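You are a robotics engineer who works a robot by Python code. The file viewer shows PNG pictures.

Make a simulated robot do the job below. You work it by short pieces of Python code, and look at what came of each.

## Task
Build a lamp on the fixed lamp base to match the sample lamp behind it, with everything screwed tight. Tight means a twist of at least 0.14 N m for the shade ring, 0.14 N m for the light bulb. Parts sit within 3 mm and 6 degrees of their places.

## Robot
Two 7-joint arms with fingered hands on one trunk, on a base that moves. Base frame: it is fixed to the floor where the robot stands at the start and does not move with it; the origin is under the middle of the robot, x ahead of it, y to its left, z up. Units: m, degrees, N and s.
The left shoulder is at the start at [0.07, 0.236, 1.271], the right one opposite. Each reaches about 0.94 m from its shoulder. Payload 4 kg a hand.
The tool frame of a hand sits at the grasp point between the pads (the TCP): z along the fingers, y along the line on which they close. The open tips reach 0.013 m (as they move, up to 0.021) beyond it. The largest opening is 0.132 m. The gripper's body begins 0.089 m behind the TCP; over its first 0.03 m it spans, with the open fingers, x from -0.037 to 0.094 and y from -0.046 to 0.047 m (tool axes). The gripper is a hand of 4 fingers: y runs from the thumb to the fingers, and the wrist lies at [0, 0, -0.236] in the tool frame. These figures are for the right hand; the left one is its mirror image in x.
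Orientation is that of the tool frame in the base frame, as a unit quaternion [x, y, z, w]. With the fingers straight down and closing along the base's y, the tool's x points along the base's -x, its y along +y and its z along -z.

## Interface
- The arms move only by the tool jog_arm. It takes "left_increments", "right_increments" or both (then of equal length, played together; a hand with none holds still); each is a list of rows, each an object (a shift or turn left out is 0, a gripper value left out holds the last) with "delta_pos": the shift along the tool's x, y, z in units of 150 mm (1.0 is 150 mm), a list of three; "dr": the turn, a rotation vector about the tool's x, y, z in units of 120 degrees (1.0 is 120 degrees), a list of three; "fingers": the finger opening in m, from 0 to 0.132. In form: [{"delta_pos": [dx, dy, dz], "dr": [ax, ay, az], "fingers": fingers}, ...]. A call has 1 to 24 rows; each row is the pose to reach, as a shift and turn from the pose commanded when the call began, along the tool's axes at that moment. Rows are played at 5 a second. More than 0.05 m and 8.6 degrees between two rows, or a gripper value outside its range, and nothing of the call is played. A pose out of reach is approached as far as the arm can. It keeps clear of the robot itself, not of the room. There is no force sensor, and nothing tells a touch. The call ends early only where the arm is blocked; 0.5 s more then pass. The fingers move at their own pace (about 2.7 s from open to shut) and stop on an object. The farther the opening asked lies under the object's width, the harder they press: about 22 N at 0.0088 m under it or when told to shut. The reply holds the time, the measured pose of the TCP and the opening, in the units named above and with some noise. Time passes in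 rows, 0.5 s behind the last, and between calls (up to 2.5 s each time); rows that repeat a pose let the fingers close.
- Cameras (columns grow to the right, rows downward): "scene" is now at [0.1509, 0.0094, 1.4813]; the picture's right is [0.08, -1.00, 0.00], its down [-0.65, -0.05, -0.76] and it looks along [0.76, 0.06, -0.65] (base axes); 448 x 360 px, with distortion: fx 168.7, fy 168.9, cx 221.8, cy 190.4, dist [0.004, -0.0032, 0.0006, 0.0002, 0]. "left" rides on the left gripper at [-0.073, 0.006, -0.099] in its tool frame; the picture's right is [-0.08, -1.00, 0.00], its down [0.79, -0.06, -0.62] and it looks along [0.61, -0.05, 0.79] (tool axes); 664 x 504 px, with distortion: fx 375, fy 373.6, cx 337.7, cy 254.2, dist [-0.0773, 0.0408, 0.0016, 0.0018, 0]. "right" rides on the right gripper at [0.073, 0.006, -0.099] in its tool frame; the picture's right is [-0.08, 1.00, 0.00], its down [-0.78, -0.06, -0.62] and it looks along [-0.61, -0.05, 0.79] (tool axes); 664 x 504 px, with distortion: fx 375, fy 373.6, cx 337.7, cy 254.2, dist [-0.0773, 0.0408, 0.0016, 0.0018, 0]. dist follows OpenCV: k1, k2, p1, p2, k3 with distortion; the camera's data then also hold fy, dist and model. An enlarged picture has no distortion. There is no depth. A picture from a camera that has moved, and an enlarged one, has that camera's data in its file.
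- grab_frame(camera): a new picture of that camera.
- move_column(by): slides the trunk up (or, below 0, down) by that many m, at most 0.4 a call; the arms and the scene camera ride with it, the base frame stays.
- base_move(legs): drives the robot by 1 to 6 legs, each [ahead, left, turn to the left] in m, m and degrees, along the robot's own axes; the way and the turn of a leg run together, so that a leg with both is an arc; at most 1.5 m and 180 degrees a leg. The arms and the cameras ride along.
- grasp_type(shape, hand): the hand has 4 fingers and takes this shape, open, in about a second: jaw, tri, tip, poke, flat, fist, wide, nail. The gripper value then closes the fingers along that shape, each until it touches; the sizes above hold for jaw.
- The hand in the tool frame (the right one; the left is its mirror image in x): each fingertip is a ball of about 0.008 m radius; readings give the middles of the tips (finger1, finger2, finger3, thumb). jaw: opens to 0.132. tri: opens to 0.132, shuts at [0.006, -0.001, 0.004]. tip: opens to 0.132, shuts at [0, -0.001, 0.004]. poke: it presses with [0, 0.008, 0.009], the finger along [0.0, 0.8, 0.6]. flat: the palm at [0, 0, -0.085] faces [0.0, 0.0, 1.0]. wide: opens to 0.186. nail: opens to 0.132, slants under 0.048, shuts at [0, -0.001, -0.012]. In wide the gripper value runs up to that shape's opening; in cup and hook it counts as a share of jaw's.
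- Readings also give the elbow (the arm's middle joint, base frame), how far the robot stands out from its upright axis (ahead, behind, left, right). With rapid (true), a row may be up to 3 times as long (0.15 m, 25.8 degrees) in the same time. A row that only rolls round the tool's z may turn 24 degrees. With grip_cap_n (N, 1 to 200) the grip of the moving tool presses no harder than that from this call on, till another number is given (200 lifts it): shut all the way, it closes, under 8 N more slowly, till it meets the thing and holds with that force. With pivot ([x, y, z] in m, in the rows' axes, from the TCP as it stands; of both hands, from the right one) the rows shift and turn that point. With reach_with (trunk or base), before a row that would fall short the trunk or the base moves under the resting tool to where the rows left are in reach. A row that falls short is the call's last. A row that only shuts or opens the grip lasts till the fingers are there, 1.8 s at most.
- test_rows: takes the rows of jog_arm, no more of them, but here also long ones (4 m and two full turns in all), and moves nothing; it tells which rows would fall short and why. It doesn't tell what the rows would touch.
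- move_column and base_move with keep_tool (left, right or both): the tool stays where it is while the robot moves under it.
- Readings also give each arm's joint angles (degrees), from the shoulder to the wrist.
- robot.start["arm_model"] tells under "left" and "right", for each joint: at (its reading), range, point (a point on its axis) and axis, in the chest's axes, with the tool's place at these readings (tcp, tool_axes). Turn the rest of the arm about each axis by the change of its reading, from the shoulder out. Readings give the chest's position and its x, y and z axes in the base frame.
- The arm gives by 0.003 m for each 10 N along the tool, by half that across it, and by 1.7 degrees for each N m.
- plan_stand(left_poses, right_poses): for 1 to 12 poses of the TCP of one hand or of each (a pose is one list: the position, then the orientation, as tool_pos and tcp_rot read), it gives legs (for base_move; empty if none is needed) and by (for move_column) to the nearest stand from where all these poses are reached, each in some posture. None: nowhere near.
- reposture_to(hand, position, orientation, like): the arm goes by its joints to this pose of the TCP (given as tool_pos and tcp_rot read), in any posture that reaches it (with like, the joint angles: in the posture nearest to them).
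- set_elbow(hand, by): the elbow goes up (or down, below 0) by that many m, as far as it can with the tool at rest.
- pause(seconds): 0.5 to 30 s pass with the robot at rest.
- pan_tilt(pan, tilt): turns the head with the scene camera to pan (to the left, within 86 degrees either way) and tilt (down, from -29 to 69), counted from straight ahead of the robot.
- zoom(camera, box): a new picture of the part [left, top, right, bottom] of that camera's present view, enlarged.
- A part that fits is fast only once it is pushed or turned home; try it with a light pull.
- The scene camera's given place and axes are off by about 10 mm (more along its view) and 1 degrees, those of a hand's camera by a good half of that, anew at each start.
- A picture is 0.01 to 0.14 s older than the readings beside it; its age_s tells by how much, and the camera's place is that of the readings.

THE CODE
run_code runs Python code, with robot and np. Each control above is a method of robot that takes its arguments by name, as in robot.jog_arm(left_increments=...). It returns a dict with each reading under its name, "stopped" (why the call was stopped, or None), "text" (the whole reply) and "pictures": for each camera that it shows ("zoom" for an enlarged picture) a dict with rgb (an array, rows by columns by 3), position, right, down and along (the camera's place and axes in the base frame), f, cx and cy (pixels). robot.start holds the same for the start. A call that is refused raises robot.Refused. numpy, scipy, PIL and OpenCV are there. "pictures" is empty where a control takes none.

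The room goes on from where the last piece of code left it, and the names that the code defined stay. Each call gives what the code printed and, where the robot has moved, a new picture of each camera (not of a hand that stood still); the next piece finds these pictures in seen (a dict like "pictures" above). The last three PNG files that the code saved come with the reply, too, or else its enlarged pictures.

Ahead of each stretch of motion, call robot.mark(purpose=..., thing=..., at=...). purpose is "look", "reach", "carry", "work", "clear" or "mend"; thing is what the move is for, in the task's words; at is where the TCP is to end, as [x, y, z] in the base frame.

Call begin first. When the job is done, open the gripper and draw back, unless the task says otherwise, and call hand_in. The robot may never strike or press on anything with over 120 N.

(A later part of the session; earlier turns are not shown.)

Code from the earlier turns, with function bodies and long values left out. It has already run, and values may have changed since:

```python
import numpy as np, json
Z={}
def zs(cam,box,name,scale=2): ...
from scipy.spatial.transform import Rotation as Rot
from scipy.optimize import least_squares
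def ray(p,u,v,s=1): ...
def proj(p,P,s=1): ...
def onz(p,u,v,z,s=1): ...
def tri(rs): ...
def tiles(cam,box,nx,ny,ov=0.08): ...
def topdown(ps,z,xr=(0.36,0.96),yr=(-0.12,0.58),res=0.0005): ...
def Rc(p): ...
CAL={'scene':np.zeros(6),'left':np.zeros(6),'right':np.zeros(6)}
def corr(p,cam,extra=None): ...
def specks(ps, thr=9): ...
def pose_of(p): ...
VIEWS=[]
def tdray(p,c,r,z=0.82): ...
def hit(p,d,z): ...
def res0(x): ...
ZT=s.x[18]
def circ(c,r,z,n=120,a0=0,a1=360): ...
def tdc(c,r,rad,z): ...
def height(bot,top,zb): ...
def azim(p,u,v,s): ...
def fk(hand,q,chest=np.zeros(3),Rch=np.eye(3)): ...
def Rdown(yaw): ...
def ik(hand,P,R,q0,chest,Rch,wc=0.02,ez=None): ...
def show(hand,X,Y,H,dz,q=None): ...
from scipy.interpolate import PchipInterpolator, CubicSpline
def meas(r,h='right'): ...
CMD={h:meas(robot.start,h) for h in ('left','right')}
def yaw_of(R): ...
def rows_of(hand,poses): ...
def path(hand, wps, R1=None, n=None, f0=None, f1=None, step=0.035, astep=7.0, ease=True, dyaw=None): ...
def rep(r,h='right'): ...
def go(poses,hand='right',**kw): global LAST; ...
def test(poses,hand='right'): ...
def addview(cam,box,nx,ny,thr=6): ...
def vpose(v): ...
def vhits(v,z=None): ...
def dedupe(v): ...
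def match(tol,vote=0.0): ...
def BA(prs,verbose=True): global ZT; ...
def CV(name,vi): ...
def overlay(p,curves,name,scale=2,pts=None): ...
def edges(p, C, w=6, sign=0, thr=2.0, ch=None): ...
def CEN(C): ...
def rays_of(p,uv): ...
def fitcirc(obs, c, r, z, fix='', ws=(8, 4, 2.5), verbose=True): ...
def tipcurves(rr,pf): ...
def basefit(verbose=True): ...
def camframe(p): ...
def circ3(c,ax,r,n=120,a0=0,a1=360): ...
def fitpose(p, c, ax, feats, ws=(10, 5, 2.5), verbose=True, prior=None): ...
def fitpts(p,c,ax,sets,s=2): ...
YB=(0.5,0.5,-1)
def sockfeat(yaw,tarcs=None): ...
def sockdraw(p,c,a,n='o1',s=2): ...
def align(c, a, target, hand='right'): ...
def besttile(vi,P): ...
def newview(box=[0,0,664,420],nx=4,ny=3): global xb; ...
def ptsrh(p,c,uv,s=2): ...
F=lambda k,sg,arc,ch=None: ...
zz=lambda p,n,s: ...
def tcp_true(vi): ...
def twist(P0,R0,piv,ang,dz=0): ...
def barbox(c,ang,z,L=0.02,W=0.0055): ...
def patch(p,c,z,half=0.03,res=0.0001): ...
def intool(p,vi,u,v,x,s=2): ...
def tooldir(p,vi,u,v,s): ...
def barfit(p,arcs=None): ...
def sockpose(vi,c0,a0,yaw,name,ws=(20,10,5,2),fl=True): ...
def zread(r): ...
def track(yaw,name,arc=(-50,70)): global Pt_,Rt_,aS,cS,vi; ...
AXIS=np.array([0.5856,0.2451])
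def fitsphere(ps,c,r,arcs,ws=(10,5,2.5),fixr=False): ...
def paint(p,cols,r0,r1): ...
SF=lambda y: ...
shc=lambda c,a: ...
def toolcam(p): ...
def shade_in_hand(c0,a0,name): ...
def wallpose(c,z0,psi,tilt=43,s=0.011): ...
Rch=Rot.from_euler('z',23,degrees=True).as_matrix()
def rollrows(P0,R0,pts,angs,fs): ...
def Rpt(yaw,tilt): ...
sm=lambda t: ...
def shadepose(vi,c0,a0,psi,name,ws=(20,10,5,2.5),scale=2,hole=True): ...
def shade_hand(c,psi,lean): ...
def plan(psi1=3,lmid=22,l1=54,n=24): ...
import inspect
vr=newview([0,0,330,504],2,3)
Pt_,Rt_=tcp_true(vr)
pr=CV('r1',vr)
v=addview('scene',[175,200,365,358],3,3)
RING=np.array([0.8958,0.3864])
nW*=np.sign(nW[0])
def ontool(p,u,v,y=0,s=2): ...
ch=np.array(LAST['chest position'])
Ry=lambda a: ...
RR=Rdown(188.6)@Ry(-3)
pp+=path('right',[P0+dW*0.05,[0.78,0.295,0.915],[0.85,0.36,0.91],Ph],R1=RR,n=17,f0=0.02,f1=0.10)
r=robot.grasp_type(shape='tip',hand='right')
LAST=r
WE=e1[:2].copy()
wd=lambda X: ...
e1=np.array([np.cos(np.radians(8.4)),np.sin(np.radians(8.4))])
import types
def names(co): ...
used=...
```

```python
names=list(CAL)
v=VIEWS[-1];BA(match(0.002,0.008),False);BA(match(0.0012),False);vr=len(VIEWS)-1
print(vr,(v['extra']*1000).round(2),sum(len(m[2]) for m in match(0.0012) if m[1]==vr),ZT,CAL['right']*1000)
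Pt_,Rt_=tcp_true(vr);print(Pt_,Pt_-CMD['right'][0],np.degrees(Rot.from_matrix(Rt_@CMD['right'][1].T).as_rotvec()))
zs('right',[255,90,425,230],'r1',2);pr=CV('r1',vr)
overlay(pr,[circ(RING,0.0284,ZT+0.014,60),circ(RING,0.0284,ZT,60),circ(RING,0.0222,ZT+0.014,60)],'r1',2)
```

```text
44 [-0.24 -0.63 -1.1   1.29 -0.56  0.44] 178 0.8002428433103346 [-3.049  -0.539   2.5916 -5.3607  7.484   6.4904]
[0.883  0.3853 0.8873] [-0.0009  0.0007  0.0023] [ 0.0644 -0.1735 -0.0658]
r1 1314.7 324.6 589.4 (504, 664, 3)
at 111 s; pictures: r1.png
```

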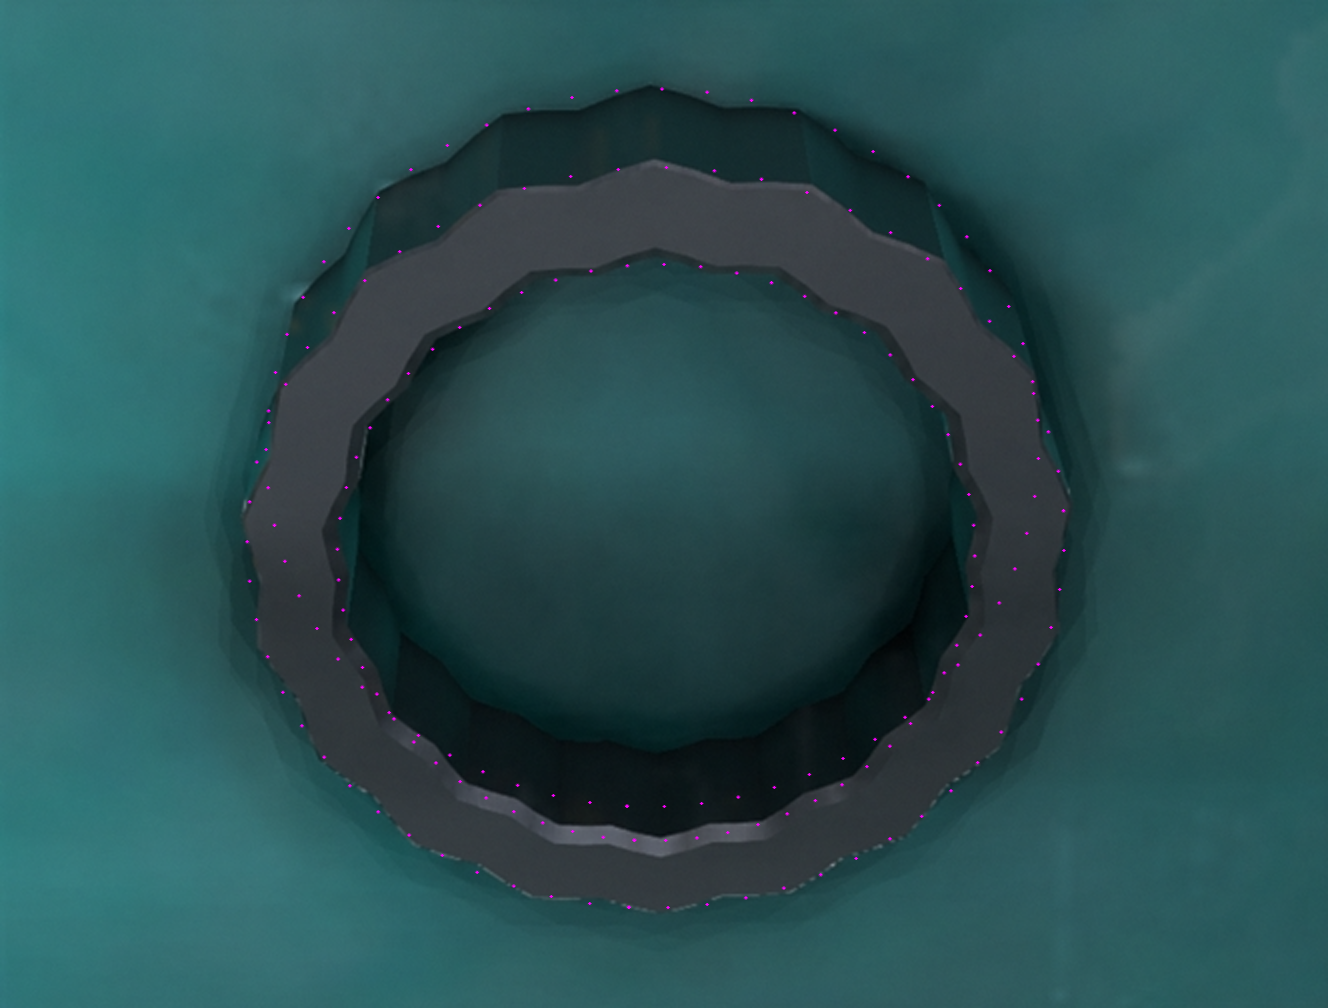

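```python
cr=np.array([(654,159),(813,185),(945,260),(1033,375),(1070,508),(1057,639),(1000,749),(907,835),(790,892),(662,913),(531,897),(413,842),(318,757),(258,648),(243,516),(279,383),(366,267),(497,190)],float)
X=np.array([onz(pr,u,w,ZT+0.014,2) for u,w in cr]);RING=X[:,:2].mean(0);print(RING,np.linalg.norm(X[:,:2]-RING,axis=1).round(4),np.degrees(np.arctan2(*(X[:,:2]-RING).T[::-1])).round(0))
for uv in [(655,248),(660,857),(660,837),(700,824),(720,180)]: print(uv,np.linalg.norm(onz(pr,*uv,ZT+0.014,2)[:2]-RING))
print('bottom inner crest',np.linalg.norm(onz(pr,660,752,ZT,2)[:2]-RING),'valley',np.linalg.norm(onz(pr,712,738,ZT,2)[:2]-RING),'outer bottom',np.linalg.norm(onz(pr,652,86,ZT,2)[:2]-RING))
off=Pt_-CMD['right'][0]
Pg=np.r_[RING,ZT+0.0105]-RR@[0,-0.0005,0.0045]-off
pp=path('right',[Pg+[-0.002,0,0.03],Pg],n=9,f0=0.11,f1=0.068)
pp=[(P,R,max(0.068,0.125-0.011*i)) for i,(P,R,f) in enumerate(pp)]
print(test(pp))
r=go(pp)
vr=newview([0,0,664,420],4,3)
Pt_,Rt_=tcp_true(vr);print(Pt_,Pt_-CMD['right'][0],r['right_fingertips'])
print('ring centre in tool',Rt_.T@(np.r_[RING,ZT+0.0095]-Pt_))
zs('right',[130,100,530,400],'r1',2);pr=CV('r1',vr)
overlay(pr,[circ(RING,0.0288,ZT+0.014,60),circ(RING,0.0288,ZT,60)],'r1',2)
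zs('scene',[230,150,310,222],'s1',2)
```

```text
[0.8959 0.3865] [0.029  0.029  0.029  0.0288 0.0288 0.029  0.029  0.0289 0.0289 0.0289 0.0289 0.0288 0.0289 0.029  0.0289 0.0289 0.0291 0.0289] [-175.  165.  145.  125.  104.   84.   65.   45.   25.    5.  -15.  -36.  -56.  -75.  -95. -116. -136. -155.]
(655, 248) 0.023308568527858446
(660, 857) 0.023661986590767486
(660, 837) 0.021845464698350716
(700, 824) 0.020953625026317164
(720, 180) 0.027898107613570963
bottom inner crest 0.023209743652946823 valley 0.022425030358002175 outer bottom 0.028632041266686527
every row is in reach
right fingertips at the last pose, as now bent (base frame): [[0.857, 0.486, 0.826], [0.885, 0.461, 0.809], [0.903, 0.492, 0.828], [0.907, 0.315, 0.811]]
t 113.4 stopped None P [0.8945 0.3891 0.8147] err [-1.9648  2.8232  1.7798] yaw -171.4 z [ 0.0532  0.012  -0.9985] gap 0.0688 q [98.5, 3.8, -121.7, 47.6, -69.8, 24.3, 61.0] elbow [0.6861, 0.1699, 1.1876]
right 65 specks; view 45
view 45 extra [-0.19 -0.46  0.08  0.22 -0.68  1.21] matches 77 ZT 0.8002 base [0.5856 0.2451] cal [-3.1 -0.6  2.6 -5.4  7.5  6.5]
[0.895  0.387  0.8139] [-0.0014  0.0007  0.001 ] [[0.0226, 0.1019, -0.0112], [0.0, 0.0406, 0.0049], [-0.0235, 0.0997, -0.0105], [-0.0005, -0.0456, 0.004]]
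ring centre in tool [-0.0005 -0.0006  0.0042]
r1 604.2 346.3 260.1 (504, 664, 3)
s1 840.3 -15.9 200.9 (358, 448, 3)
at 113 s; pictures: scene, right, r1.png, s1.png
```

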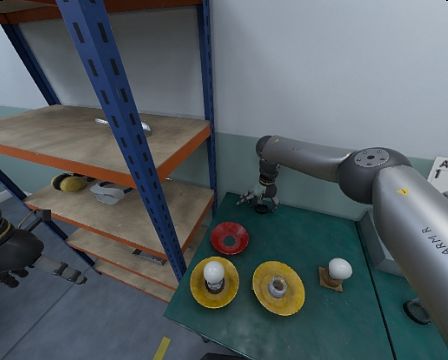

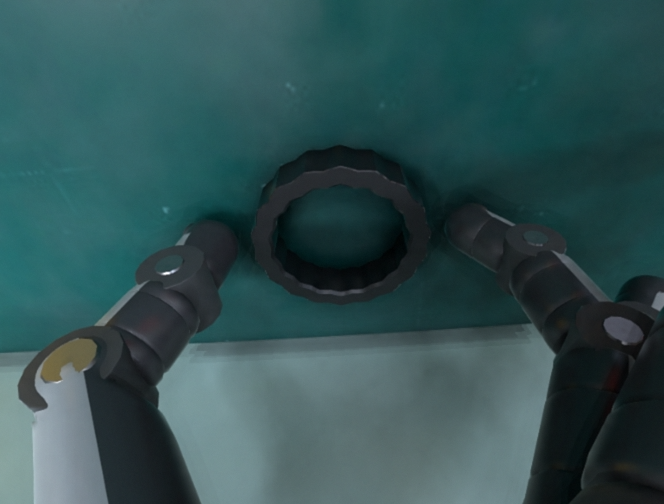

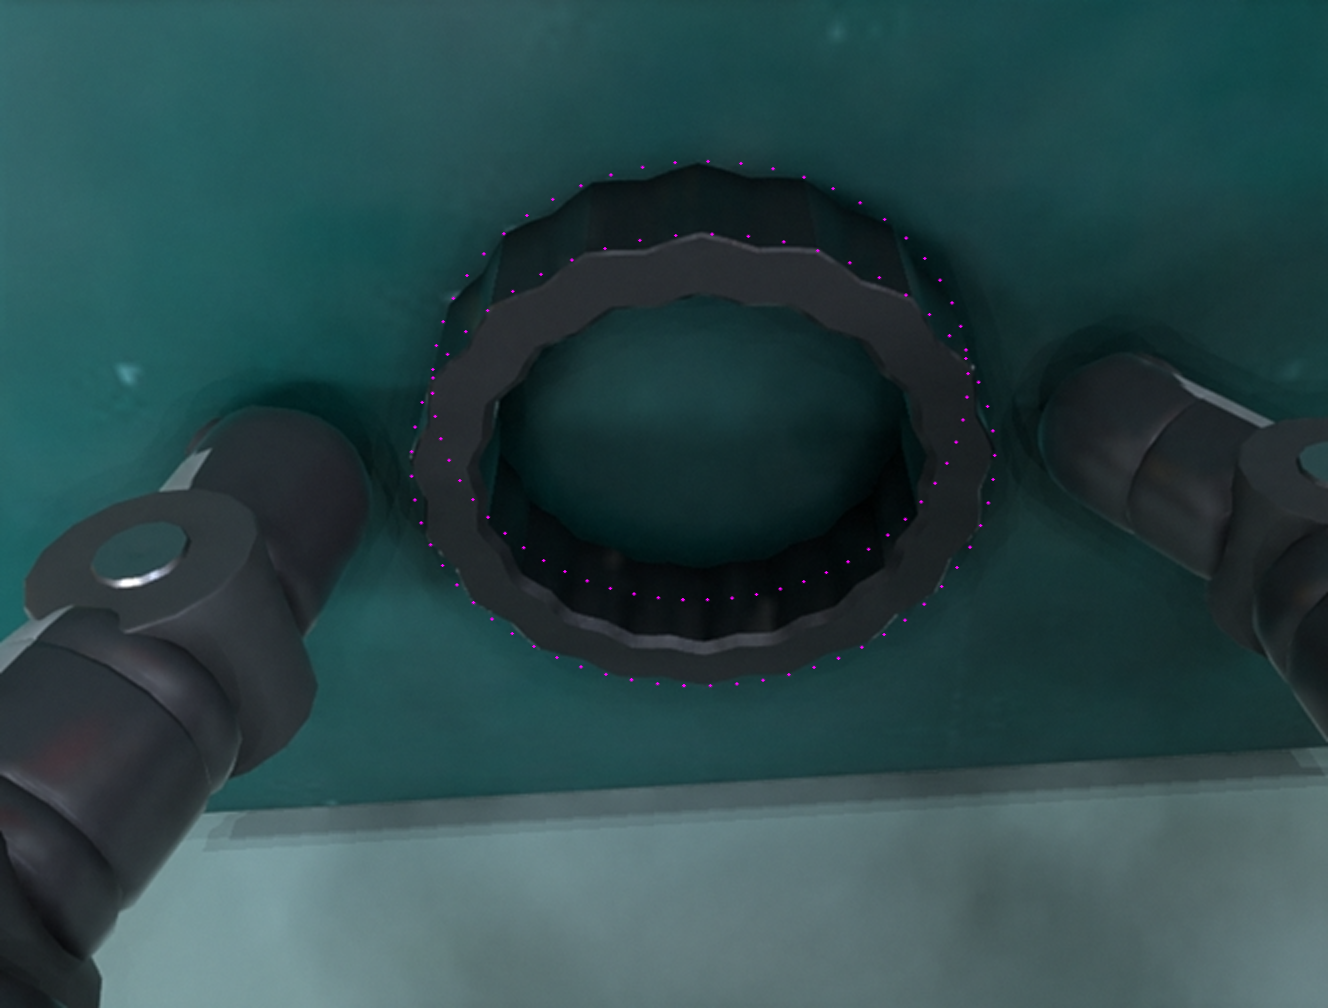

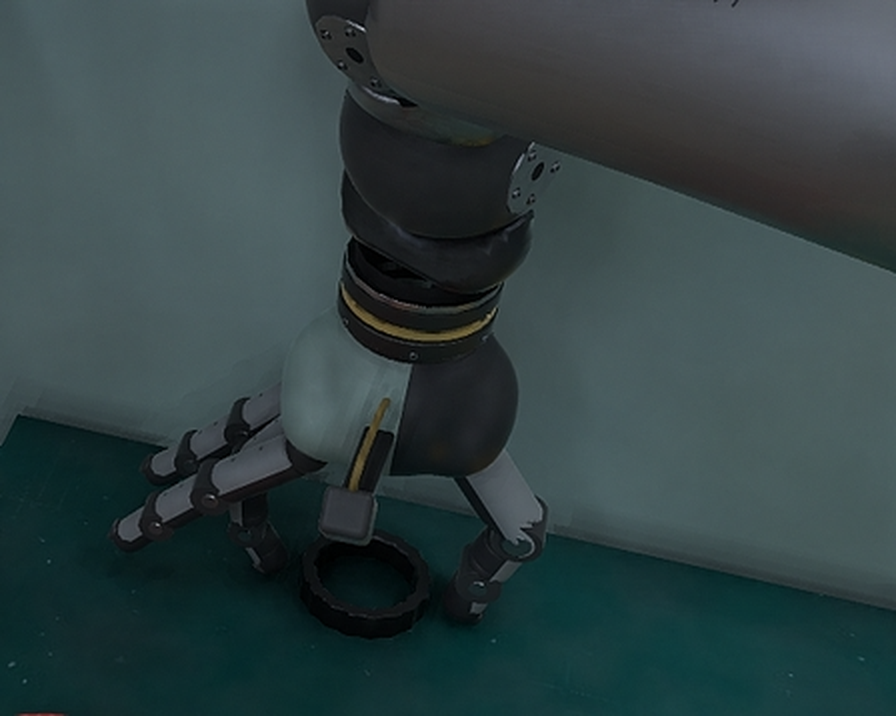

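```python
P0,R0=CMD['right'];P1=P0+R0@[-0.0004,0.0003,-0.0004]
r=go([(P1,R0,0.0)]*3,grip_cap_n=12);print(r['right_fingertips'])
zs('right',[130,100,530,400],'r1',2)
Tq=toolcam(Z['r1']);F_=Rdown(180)
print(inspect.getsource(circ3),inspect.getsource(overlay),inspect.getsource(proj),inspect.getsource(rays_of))
```

```text
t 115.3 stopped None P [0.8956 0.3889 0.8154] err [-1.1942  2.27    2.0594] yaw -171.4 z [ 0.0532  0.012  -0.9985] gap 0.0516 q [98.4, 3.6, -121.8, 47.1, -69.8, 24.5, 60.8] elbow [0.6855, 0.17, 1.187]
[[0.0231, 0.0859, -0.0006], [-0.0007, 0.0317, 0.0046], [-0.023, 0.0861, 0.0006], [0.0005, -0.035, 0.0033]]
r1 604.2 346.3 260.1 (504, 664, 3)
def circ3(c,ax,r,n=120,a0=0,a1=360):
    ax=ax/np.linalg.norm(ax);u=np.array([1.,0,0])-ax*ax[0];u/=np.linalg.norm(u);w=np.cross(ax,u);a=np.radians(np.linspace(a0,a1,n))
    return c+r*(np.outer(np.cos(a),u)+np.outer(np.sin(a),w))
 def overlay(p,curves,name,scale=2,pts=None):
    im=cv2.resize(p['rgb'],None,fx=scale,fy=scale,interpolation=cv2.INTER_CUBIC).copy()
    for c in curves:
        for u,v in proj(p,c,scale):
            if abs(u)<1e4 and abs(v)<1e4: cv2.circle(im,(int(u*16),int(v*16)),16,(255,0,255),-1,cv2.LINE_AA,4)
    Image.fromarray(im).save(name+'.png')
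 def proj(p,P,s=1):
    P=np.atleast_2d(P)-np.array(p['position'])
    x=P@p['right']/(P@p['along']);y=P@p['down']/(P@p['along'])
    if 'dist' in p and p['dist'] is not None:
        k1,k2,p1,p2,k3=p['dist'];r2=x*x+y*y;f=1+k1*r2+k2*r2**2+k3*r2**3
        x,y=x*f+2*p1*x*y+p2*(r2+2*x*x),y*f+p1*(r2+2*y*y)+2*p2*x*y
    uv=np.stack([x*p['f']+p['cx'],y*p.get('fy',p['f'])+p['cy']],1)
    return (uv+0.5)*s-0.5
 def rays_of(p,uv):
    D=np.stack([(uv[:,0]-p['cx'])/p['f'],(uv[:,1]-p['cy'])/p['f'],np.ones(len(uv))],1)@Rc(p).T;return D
at 115 s; pictures: scene, right, r1.png
```

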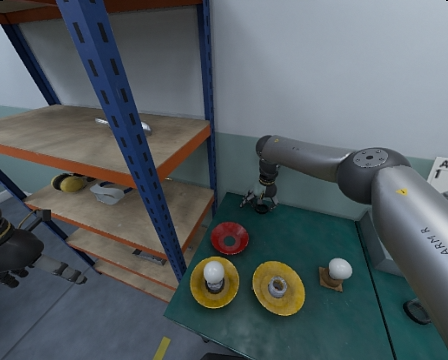

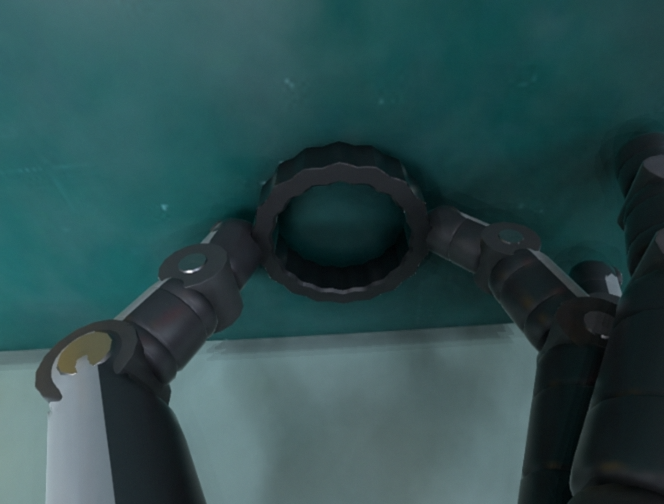

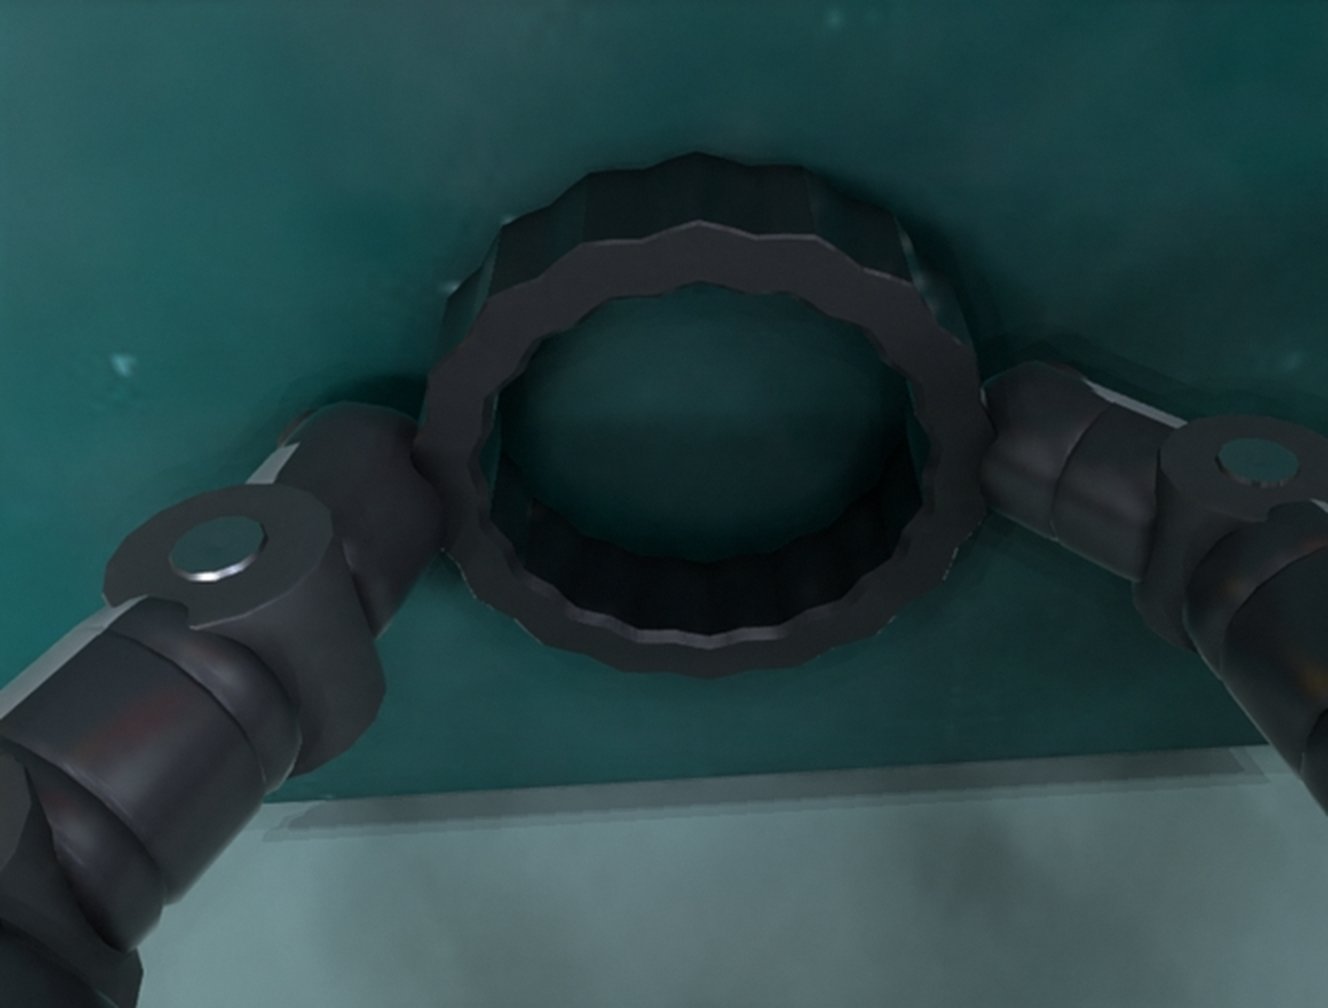

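```python
P0,R0=CMD['right']
Pe=np.array([AXIS[0],AXIS[1],0.890])
W=np.array([P0,P0+[-0.004,0,0.025],[0.85,0.365,0.895],[0.74,0.315,0.915],[0.63,0.265,0.91],Pe])
d=np.r_[0,np.cumsum(np.linalg.norm(np.diff(W,axis=0),axis=1))];sp=PchipInterpolator(d/d[-1],W)
n=24;tt=np.arange(1,n+1)/n;ss=0.3*tt+0.7*sm(tt);pp=[]
for ti,si in zip(tt,ss):
    u=np.clip((ti-0.14)/0.86,0,1);yw=188.6+(465-188.6)*(0.5*u+0.5*sm(u))
    pp.append((sp(si),Rdown(yw)@Ry(-3),None))
print(test(pp))
q=np.array(LAST['right_joint angles'])
for P,R,f in pp:
    q,e,pts=ik('right',P,R,q,ch,Rch)
    hp=[[-0.059,-0.015,-0.1],[-0.059,0.02,-0.135],[0.097,0,-0.126],[0,-0.075,-0.04],[0.035,0.1,0],[-0.035,0.1,0]]
    print(P.round(3),q.round(0),'wall %.3f'%min(wd(P+R@h) for h in hp))
```

```text
right hand would fall short: row 17, 18, 19, 20, 21, 22, 23, 24 (row 17: joint 5, 7 at its end (1 is at the shoulder); short by 0.006 m and 96.0 degrees; another posture of the arm reaches the last pose; with reach_with the robot looks for a place from which the rows are in reach)
right fingertips at the last pose, as now bent (base frame): [[0.661, 0.292, 0.89], [0.615, 0.256, 0.886], [0.673, 0.247, 0.893], [0.549, 0.238, 0.888]]
[0.896 0.387 0.82 ] [ 100.    2. -126.   47.  -67.   29.   63.] wall 0.010
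[0.895 0.387 0.829] [ 101.    3. -127.   49.  -67.   29.   64.] wall 0.012
[0.892 0.387 0.84 ] [ 103.    3. -127.   50.  -67.   30.   65.] wall 0.014
[0.888 0.385 0.852] [ 105.    4. -127.   54.  -67.   30.   61.] wall 0.018
[0.88  0.381 0.866] [ 107.    6. -126.   59.  -67.   30.   55.] wall 0.026
[0.869 0.375 0.881] [ 110.    9. -126.   65.  -66.   30.   47.] wall 0.038
[0.856 0.368 0.892] [ 113.   11. -125.   70.  -66.   29.   38.] wall 0.055
[0.841 0.361 0.898] [ 114.   14. -125.   76.  -65.   28.   27.] wall 0.067
[0.824 0.353 0.903] [ 116.   16. -124.   81.  -65.   28.   16.] wall 0.074
[0.805 0.344 0.908] [ 118.   19. -123.   87.  -65.   27.    3.] wall 0.088
[0.784 0.335 0.912] [ 119.   21. -123.   92.  -64.   27.   -9.] wall 0.108
[0.763 0.325 0.914] [ 121.   23. -122.   97.  -64.   27.  -23.] wall 0.134
[0.742 0.316 0.915] [ 122.   24. -122.  102.  -64.   26.  -37.] wall 0.165
[0.722 0.307 0.915] [ 123.   25. -121.  106.  -64.   26.  -50.] wall 0.165
[0.702 0.298 0.914] [ 124.   26. -121.  111.  -64.   26.  -64.] wall 0.172
[0.683 0.289 0.914] [ 124.   27. -121.  115.  -64.   25.  -77.] wall 0.186
[0.665 0.281 0.913] [ 125.   27. -120.  119.  -64.   25.  -90.] wall 0.208
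[0.648 0.273 0.912] [ 126.   27. -119.  122.  -64.   24. -102.] wall 0.235
[0.633 0.266 0.91 ] [ 126.   27. -119.  126.  -64.   23. -114.] wall 0.249
[0.619 0.26  0.908] [ 126.   27. -118.  129.  -64.   22. -124.] wall 0.254
[0.608 0.255 0.903] [ 126.   27. -118.  131.  -64.   20. -134.] wall 0.263
[0.598 0.251 0.898] [ 126.   27. -117.  134.  -64.   19. -142.] wall 0.274
[0.591 0.247 0.893] [ 125.   27. -117.  135.  -64.   17. -150.] wall 0.286
[0.586 0.245 0.89 ] [ 125.   26. -117.  137.  -64.   16. -156.] wall 0.289
at 115 s; pictures: scene
```

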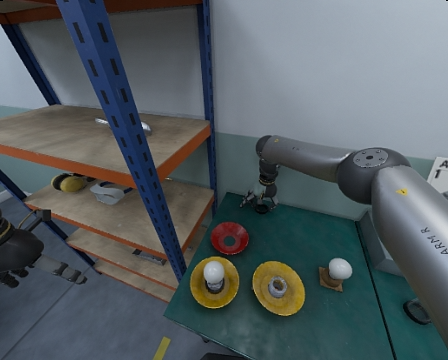

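```python
def rows_of(hand,poses):
    P0,R0=CMD[hand];rows=[];prev=np.zeros(3)
    for P,R,f in poses:
        rv=np.degrees(Rot.from_matrix(R0.T@R).as_rotvec());a=np.linalg.norm(rv)
        if a>1e-6: rv=min([rv,rv*(1-360/a)],key=lambda w:np.linalg.norm(w-prev))
        prev=rv
        row={'delta_pos':[float(x) for x in R0.T@(np.array(P)-P0)/0.15],'dr':[float(x) for x in rv/120]}
        if f is not None: row['fingers']=float(f)
        rows.append(row)
    return rows
rw=rows_of('right',pp);print(np.round([np.array(x['dr'])*120 for x in rw],1))
tx=test(pp);print(tx)
if tx.startswith('every row'):
    robot.mark(purpose='carry',thing='shade ring',at=[float(x) for x in pp[-1][0]])
    r=go(pp,rapid=True);print(r['right_fingertips'])
    zs('right',[130,60,530,360],'r1',2)
    zs('scene',[230,215,330,315],'s1',2)
```

```text
[[   0.    -0.     0. ]
 [   0.    -0.     0. ]
 [   0.    -0.     0. ]
 [  -0.2   -0.    -4.7]
 [  -0.7   -0.   -13.4]
 [  -1.2   -0.   -23.8]
 [  -1.9   -0.   -35.7]
 [  -2.6   -0.   -48.8]
 [  -3.3   -0.   -63. ]
 [  -4.1   -0.   -78.1]
 [  -4.9   -0.   -93.8]
 [  -5.8   -0.  -110.1]
 [  -6.6   -0.  -126.7]
 [  -7.5    0.  -143.4]
 [  -8.4    0.  -160. ]
 [  -9.2    0.  -176.4]
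 [ -10.1    0.  -192.4]
 [ -10.9    0.  -207.7]
 [ -11.6    0.  -222.2]
 [ -12.4    0.  -235.7]
 [ -13.     0.  -248.1]
 [ -13.6    0.  -259. ]
 [ -14.1    0.  -268.4]
 [ -14.5    0.  -276. ]]
every row is in reach
right fingertips at the last pose, as now bent (base frame): [[0.661, 0.292, 0.89], [0.615, 0.256, 0.886], [0.673, 0.247, 0.893], [0.549, 0.238, 0.888]]
t 120.6 stopped None P [0.5846 0.2471 0.8915] err [-1.   2.   1.5] yaw 104.8 z [ 0.0181 -0.0518 -0.9985] gap 0.0516 q [134.4, 21.9, -125.8, 137.7, -52.7, 17.6, -154.1] elbow [0.6412, 0.0313, 1.3694]
[[0.0231, 0.0799, 0.0031], [-0.0007, 0.0317, 0.0046], [-0.0225, 0.0789, 0.0026], [0.0005, -0.035, 0.0033]]
r1 601.8 346.3 327.4 (504, 664, 3)
s1 606.9 14.9 -88.1 (358, 448, 3)
at 121 s; pictures: scene, right, r1.png, s1.png
```

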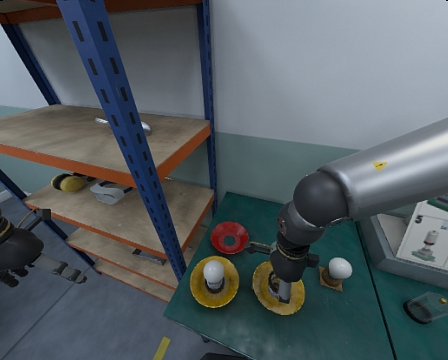

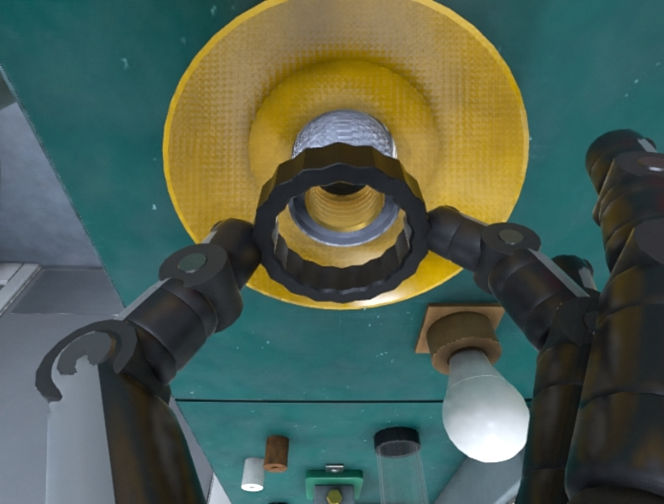

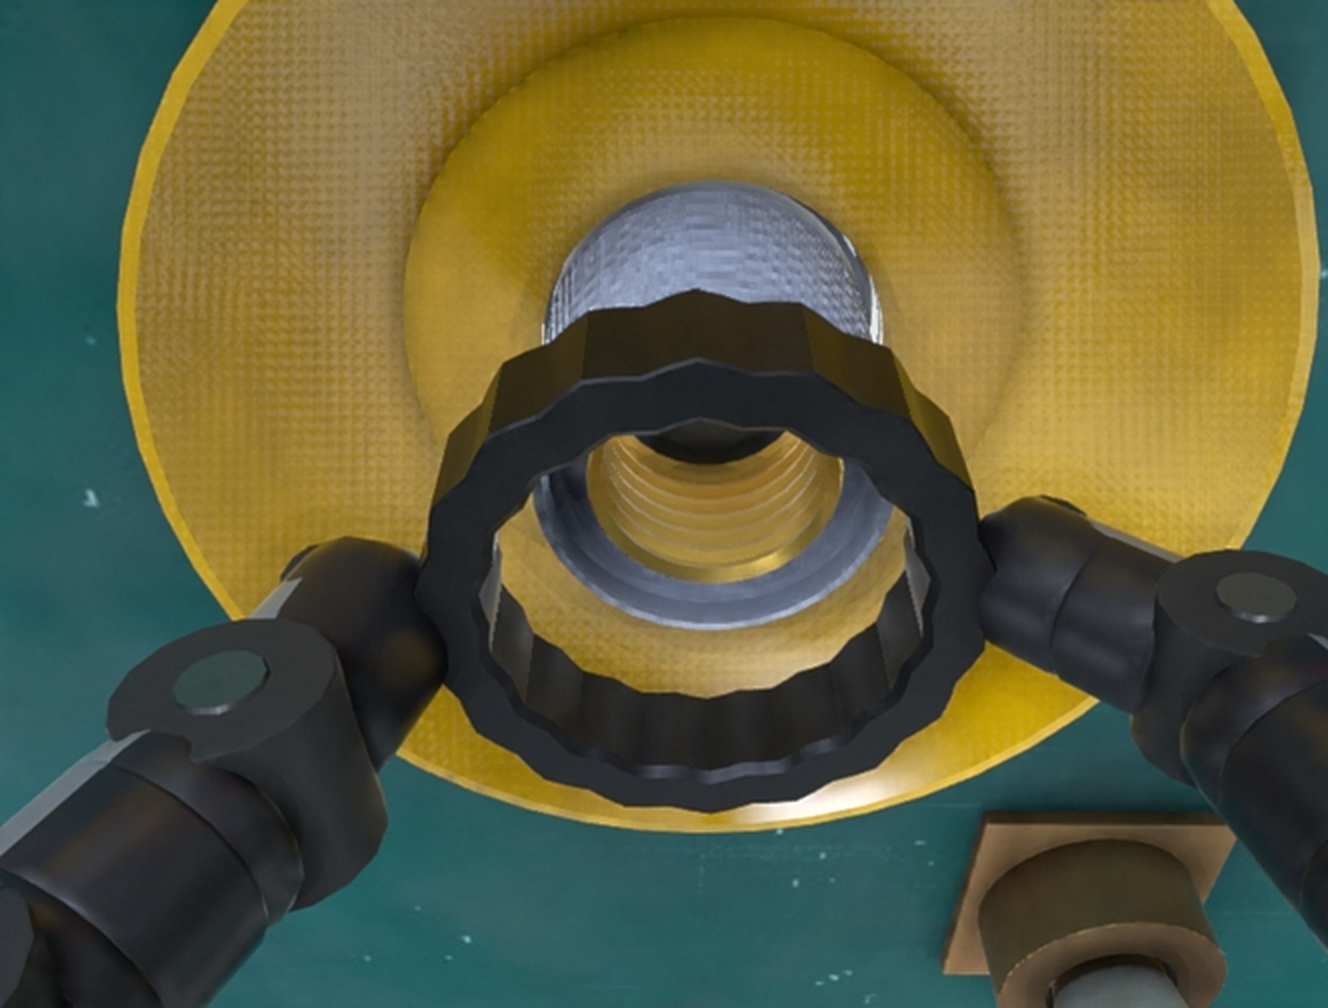

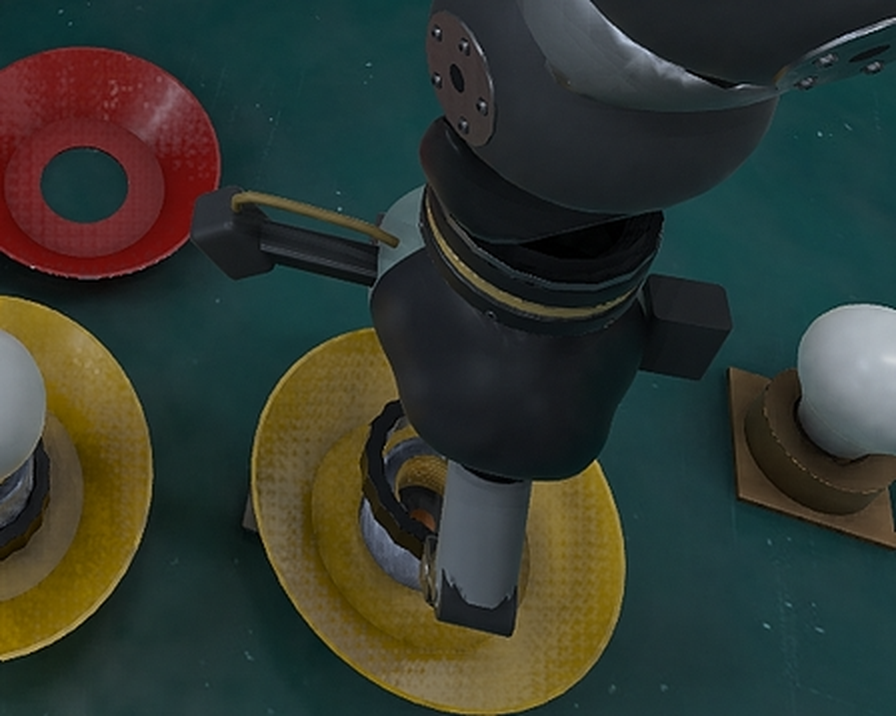

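```python
vr=newview([0,0,664,400],4,3)
Pt_,Rt_=tcp_true(vr);print(Pt_,Pt_-CMD['right'][0],np.degrees(Rot.from_matrix(Rt_@CMD['right'][1].T).as_rotvec()))
zs('right',[230,120,455,320],'r1',2);pr=CV('r1',vr)
def ringR(x): return Rot.from_rotvec([x[3],x[4],0]).as_matrix()@Rot.from_euler('z',x[5]).as_matrix()
def star(x,h,rc,rv_,a0=0,a1=360,per=8):
    # x: top centre, tilt, phase; outline at depth h under the top
    k=np.arange(36*per)/per;i=np.floor(k).astype(int);w=(k-i)[:,None]
    V=lambda j:(np.where(j%2==0,rc,rv_)[:,None]*np.stack([np.cos(np.radians(10*j)),np.sin(np.radians(10*j))],1))
    XY=V(i)*(1-w)+V(i+1)*w;return x[:3]+np.c_[XY,np.full(len(XY),-h)]@ringR(x).T
p0=CV('r1',vr)
x0=np.r_[Pt_+Rt_@[-0.0003,-0.0014,-0.0005],0,0,np.radians(101.0)]
overlay(pr,[star(x0,0,0.0289,0.0279,per=2),star(x0,0.014,0.0286,0.0277,per=2),circ(AXIS,0.022,0.8655,90)],'r1',2)
```

```text
right 127 specks; view 46
view 46 extra [-0.21  1.24 -0.07  0.62 -2.23  0.48] matches 406 ZT 0.8002 base [0.5856 0.2451] cal [-3.1 -0.5  2.6 -5.3  7.5  6.5]
[0.5838 0.2465 0.8917] [-0.0018  0.0014  0.0017] [-0.0927 -0.1716 -0.2729]
r1 928.2 320.3 339.5 (504, 664, 3)
at 121 s; pictures: r1.png
```

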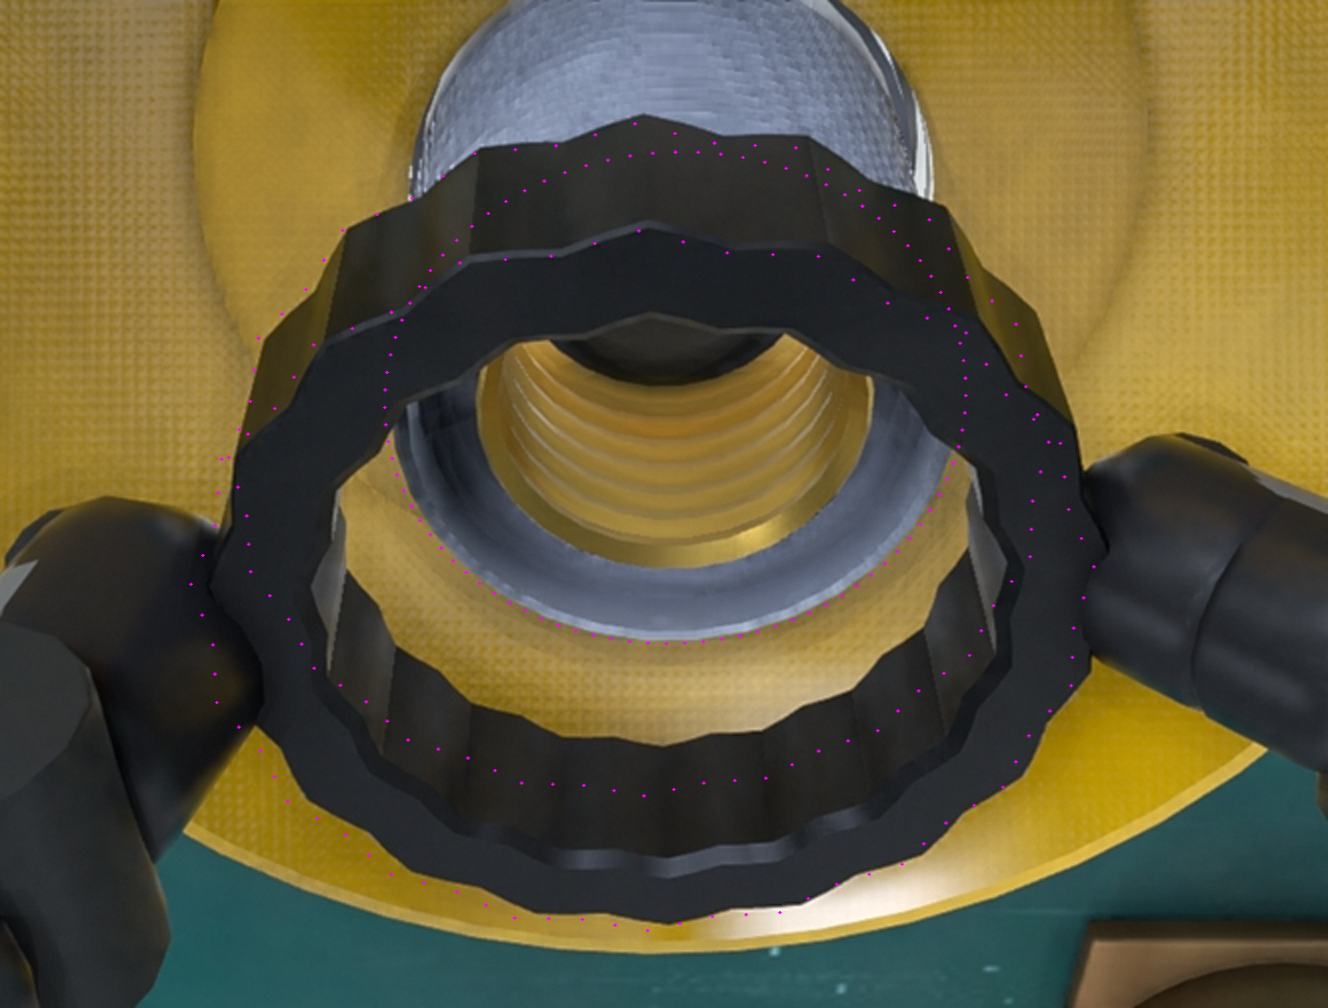

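```python
top={0:(650,222),-1:(831,243),-2:(976,313),-3:(1074,424),-4:(1107,548),-5:(1092,668),-6:(1023,774),-7:(924,854),-8:(803,903),9:(668,923),8:(534,911),7:(410,870),6:(308,798),4:(209,584),3:(235,459),2:(323,342),1:(470,256)}
bot={0:(646,114),-1:(809,136),-2:(947,207),-3:(1036,312),1:(479,150),2:(347,229),3:(263,340)}
bin_={9:(664,745),8:(560,736),-7:(854,690),7:(470,703),6:(394,648),-6:(925,629)}
def ringfit(p,x0,sets,s=2):
    def fn(x):
        R=ringR(x);out=[]
        for dct,r_,h in sets(x):
            k=np.array(list(dct));X=x[:3]+np.c_[r_*np.cos(np.radians(20*k)),r_*np.sin(np.radians(20*k)),np.full(len(k),-h)]@R.T
            out.append((proj(p,X,s)-np.array(list(dct.values()))).ravel())
        return np.concatenate(out)
    so=least_squares(fn,x0,x_scale=0.001,loss='soft_l1',f_scale=2);x=so.x;print('top c',x[:3].round(4),'tilt',np.degrees(x[3:5]).round(2),'phase %.1f'%np.degrees(x[5]),x[6:],'rms %.2f'%so.fun.std());return x
xr=ringfit(pr,np.r_[x0,0.013,0.023],lambda x:[(top,0.0291,0),(bot,0.0291,x[6]),(bin_,x[7],x[6])])
aR=ringR(xr)[:,2];cB=xr[:3]-aR*xr[6];print('bottom centre',cB,'in tool top',Rt_.T@(xr[:3]-Pt_),Rt_.T@aR)
xs_=fitcirc([(pr,0,[(200,355)],YB)],AXIS,0.0217,0.8655,fix='z',ws=(6,3))
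zs('right',[140,0,550,320],'r2',1);p2=CV('r2',vr)
c1,a1=fitpose(p2,np.r_[AXIS,0.83],np.array([0,0,1.]),[(0.069,0.0297,-1,[(-10,60),(140,210),(260,310)],YB),(0.0421,0.0018,0,[(20,190)])],ws=(6,3,2))
overlay(pr,[star(xr,0,0.0291,0.028,per=2),star(xr,xr[6],0.0291,0.028,per=2),circ(xs_[:2],xs_[2],0.8655,90)],'r1',2)
```

```text
top c [0.5836 0.2461 0.8914] tilt [-0.04  0.25] phase 102.1 [0.0131 0.023 ] rms 1.84
bottom centre [0.5835 0.2461 0.8784] in tool top [-0.0003 -0.0003  0.0003] [-0.0551  0.0068 -0.9985]
c [0.5856 0.2449] dia 0.0430 z 0.8655 (h 0.0653) n [62] med 0.01
r2 566.9 321.9 402.4 (504, 664, 3)
c [0.5862 0.2454 0.83  ] axis [ 0.0002 -0.0006  1.    ] tilt 0.0 n [72, 52] med 0.05
at 121 s; pictures: r2.png, r1.png
```

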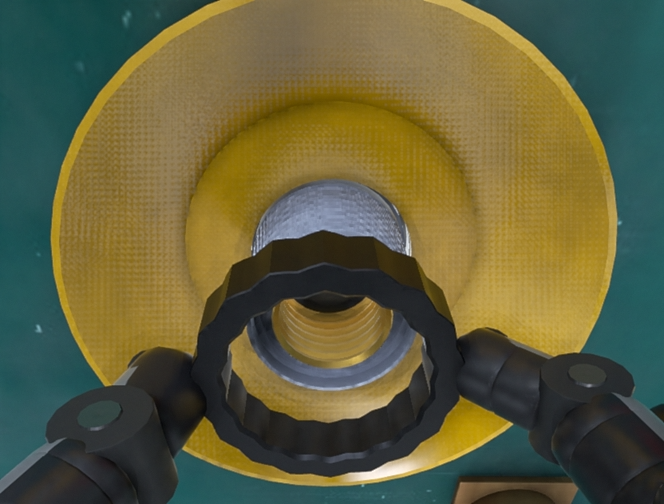

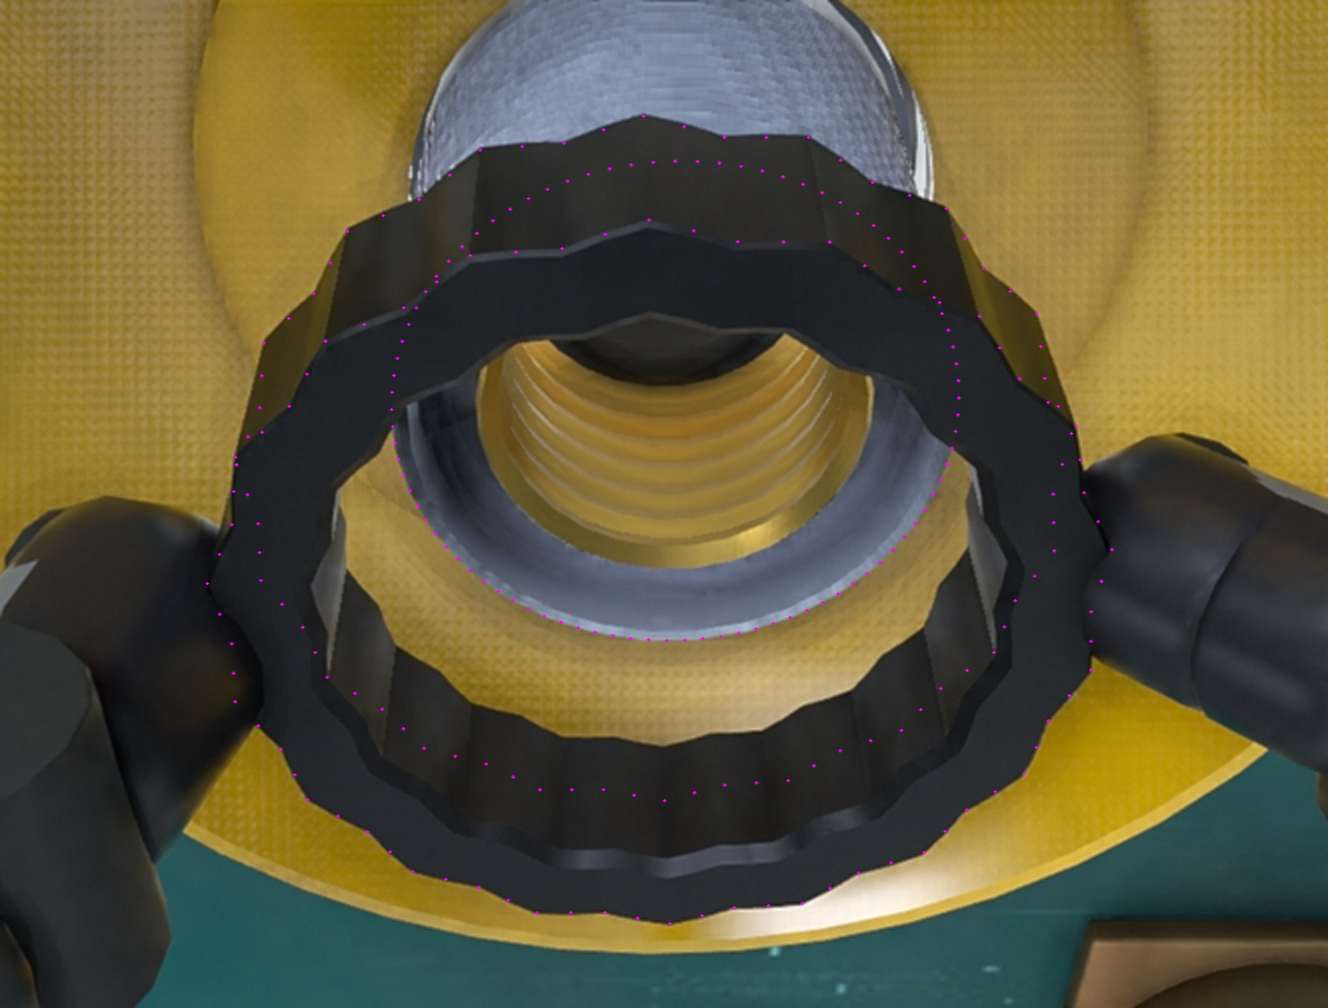

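```python
P0,R0=CMD['right'];dxy=np.r_[0.5856-cB[0],0.2450-cB[1],0]
pp=[(P0+dxy*k+[0,0,-dz],R0,None) for k,dz in [(0.6,0.003),(1,0.007),(1,0.0095),(1,0.0115),(1,0.0135),(1,0.0155),(1,0.0175),(1,0.019)]]
robot.mark(purpose='carry',thing='shade ring',at=[float(x) for x in pp[-1][0]])
r=go(pp);print(r['right_fingertips'])
cT=Rt_.T@(xr[:3]-Pt_);aT=Rt_.T@aR
vr=newview([0,0,664,400],4,3)
Pt_,Rt_=tcp_true(vr);print(Pt_,Pt_-CMD['right'][0],np.degrees(Rot.from_matrix(Rt_@CMD['right'][1].T).as_rotvec()))
zs('right',[230,120,455,320],'r1',2);pr=CV('r1',vr)
x1=xr.copy();x1[:3]=Pt_+Rt_@cT;print('ring top if unslipped',x1[:3])
overlay(pr,[star(x1,0,0.0291,0.028,per=2),star(x1,xr[6],0.0291,0.028,per=2),circ(AXIS,0.0215,0.8655,90)],'r1',2)
```

```text
t 122.3 stopped None P [0.5858 0.2468 0.8725] err [-1.8554  2.8248  1.5   ] yaw 104.6 z [ 0.0181 -0.0518 -0.9985] gap 0.0516 q [131.9, 20.7, -127.9, 137.1, -51.7, 14.2, -154.4] elbow [0.6458, 0.0402, 1.3588]
[[0.0231, 0.0799, 0.0031], [-0.0007, 0.0317, 0.0046], [-0.0225, 0.0789, 0.0026], [0.0005, -0.035, 0.0033]]
right 32 specks; view 47
view 47 extra [ 0.09  0.82  0.25 -0.34  0.45 -1.37] matches 279 ZT 0.8003 base [0.5856 0.2452] cal [-3.  -0.4  2.6 -5.3  7.4  6.5]
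[0.586  0.2461 0.8727] [-0.0017  0.0021  0.0017] [-0.1061 -0.129  -0.4867]
r1 928.2 320.3 339.5 (504, 664, 3)
ring top if unslipped [0.5858 0.2457 0.8724]
at 122 s; pictures: scene, right, r1.png
```

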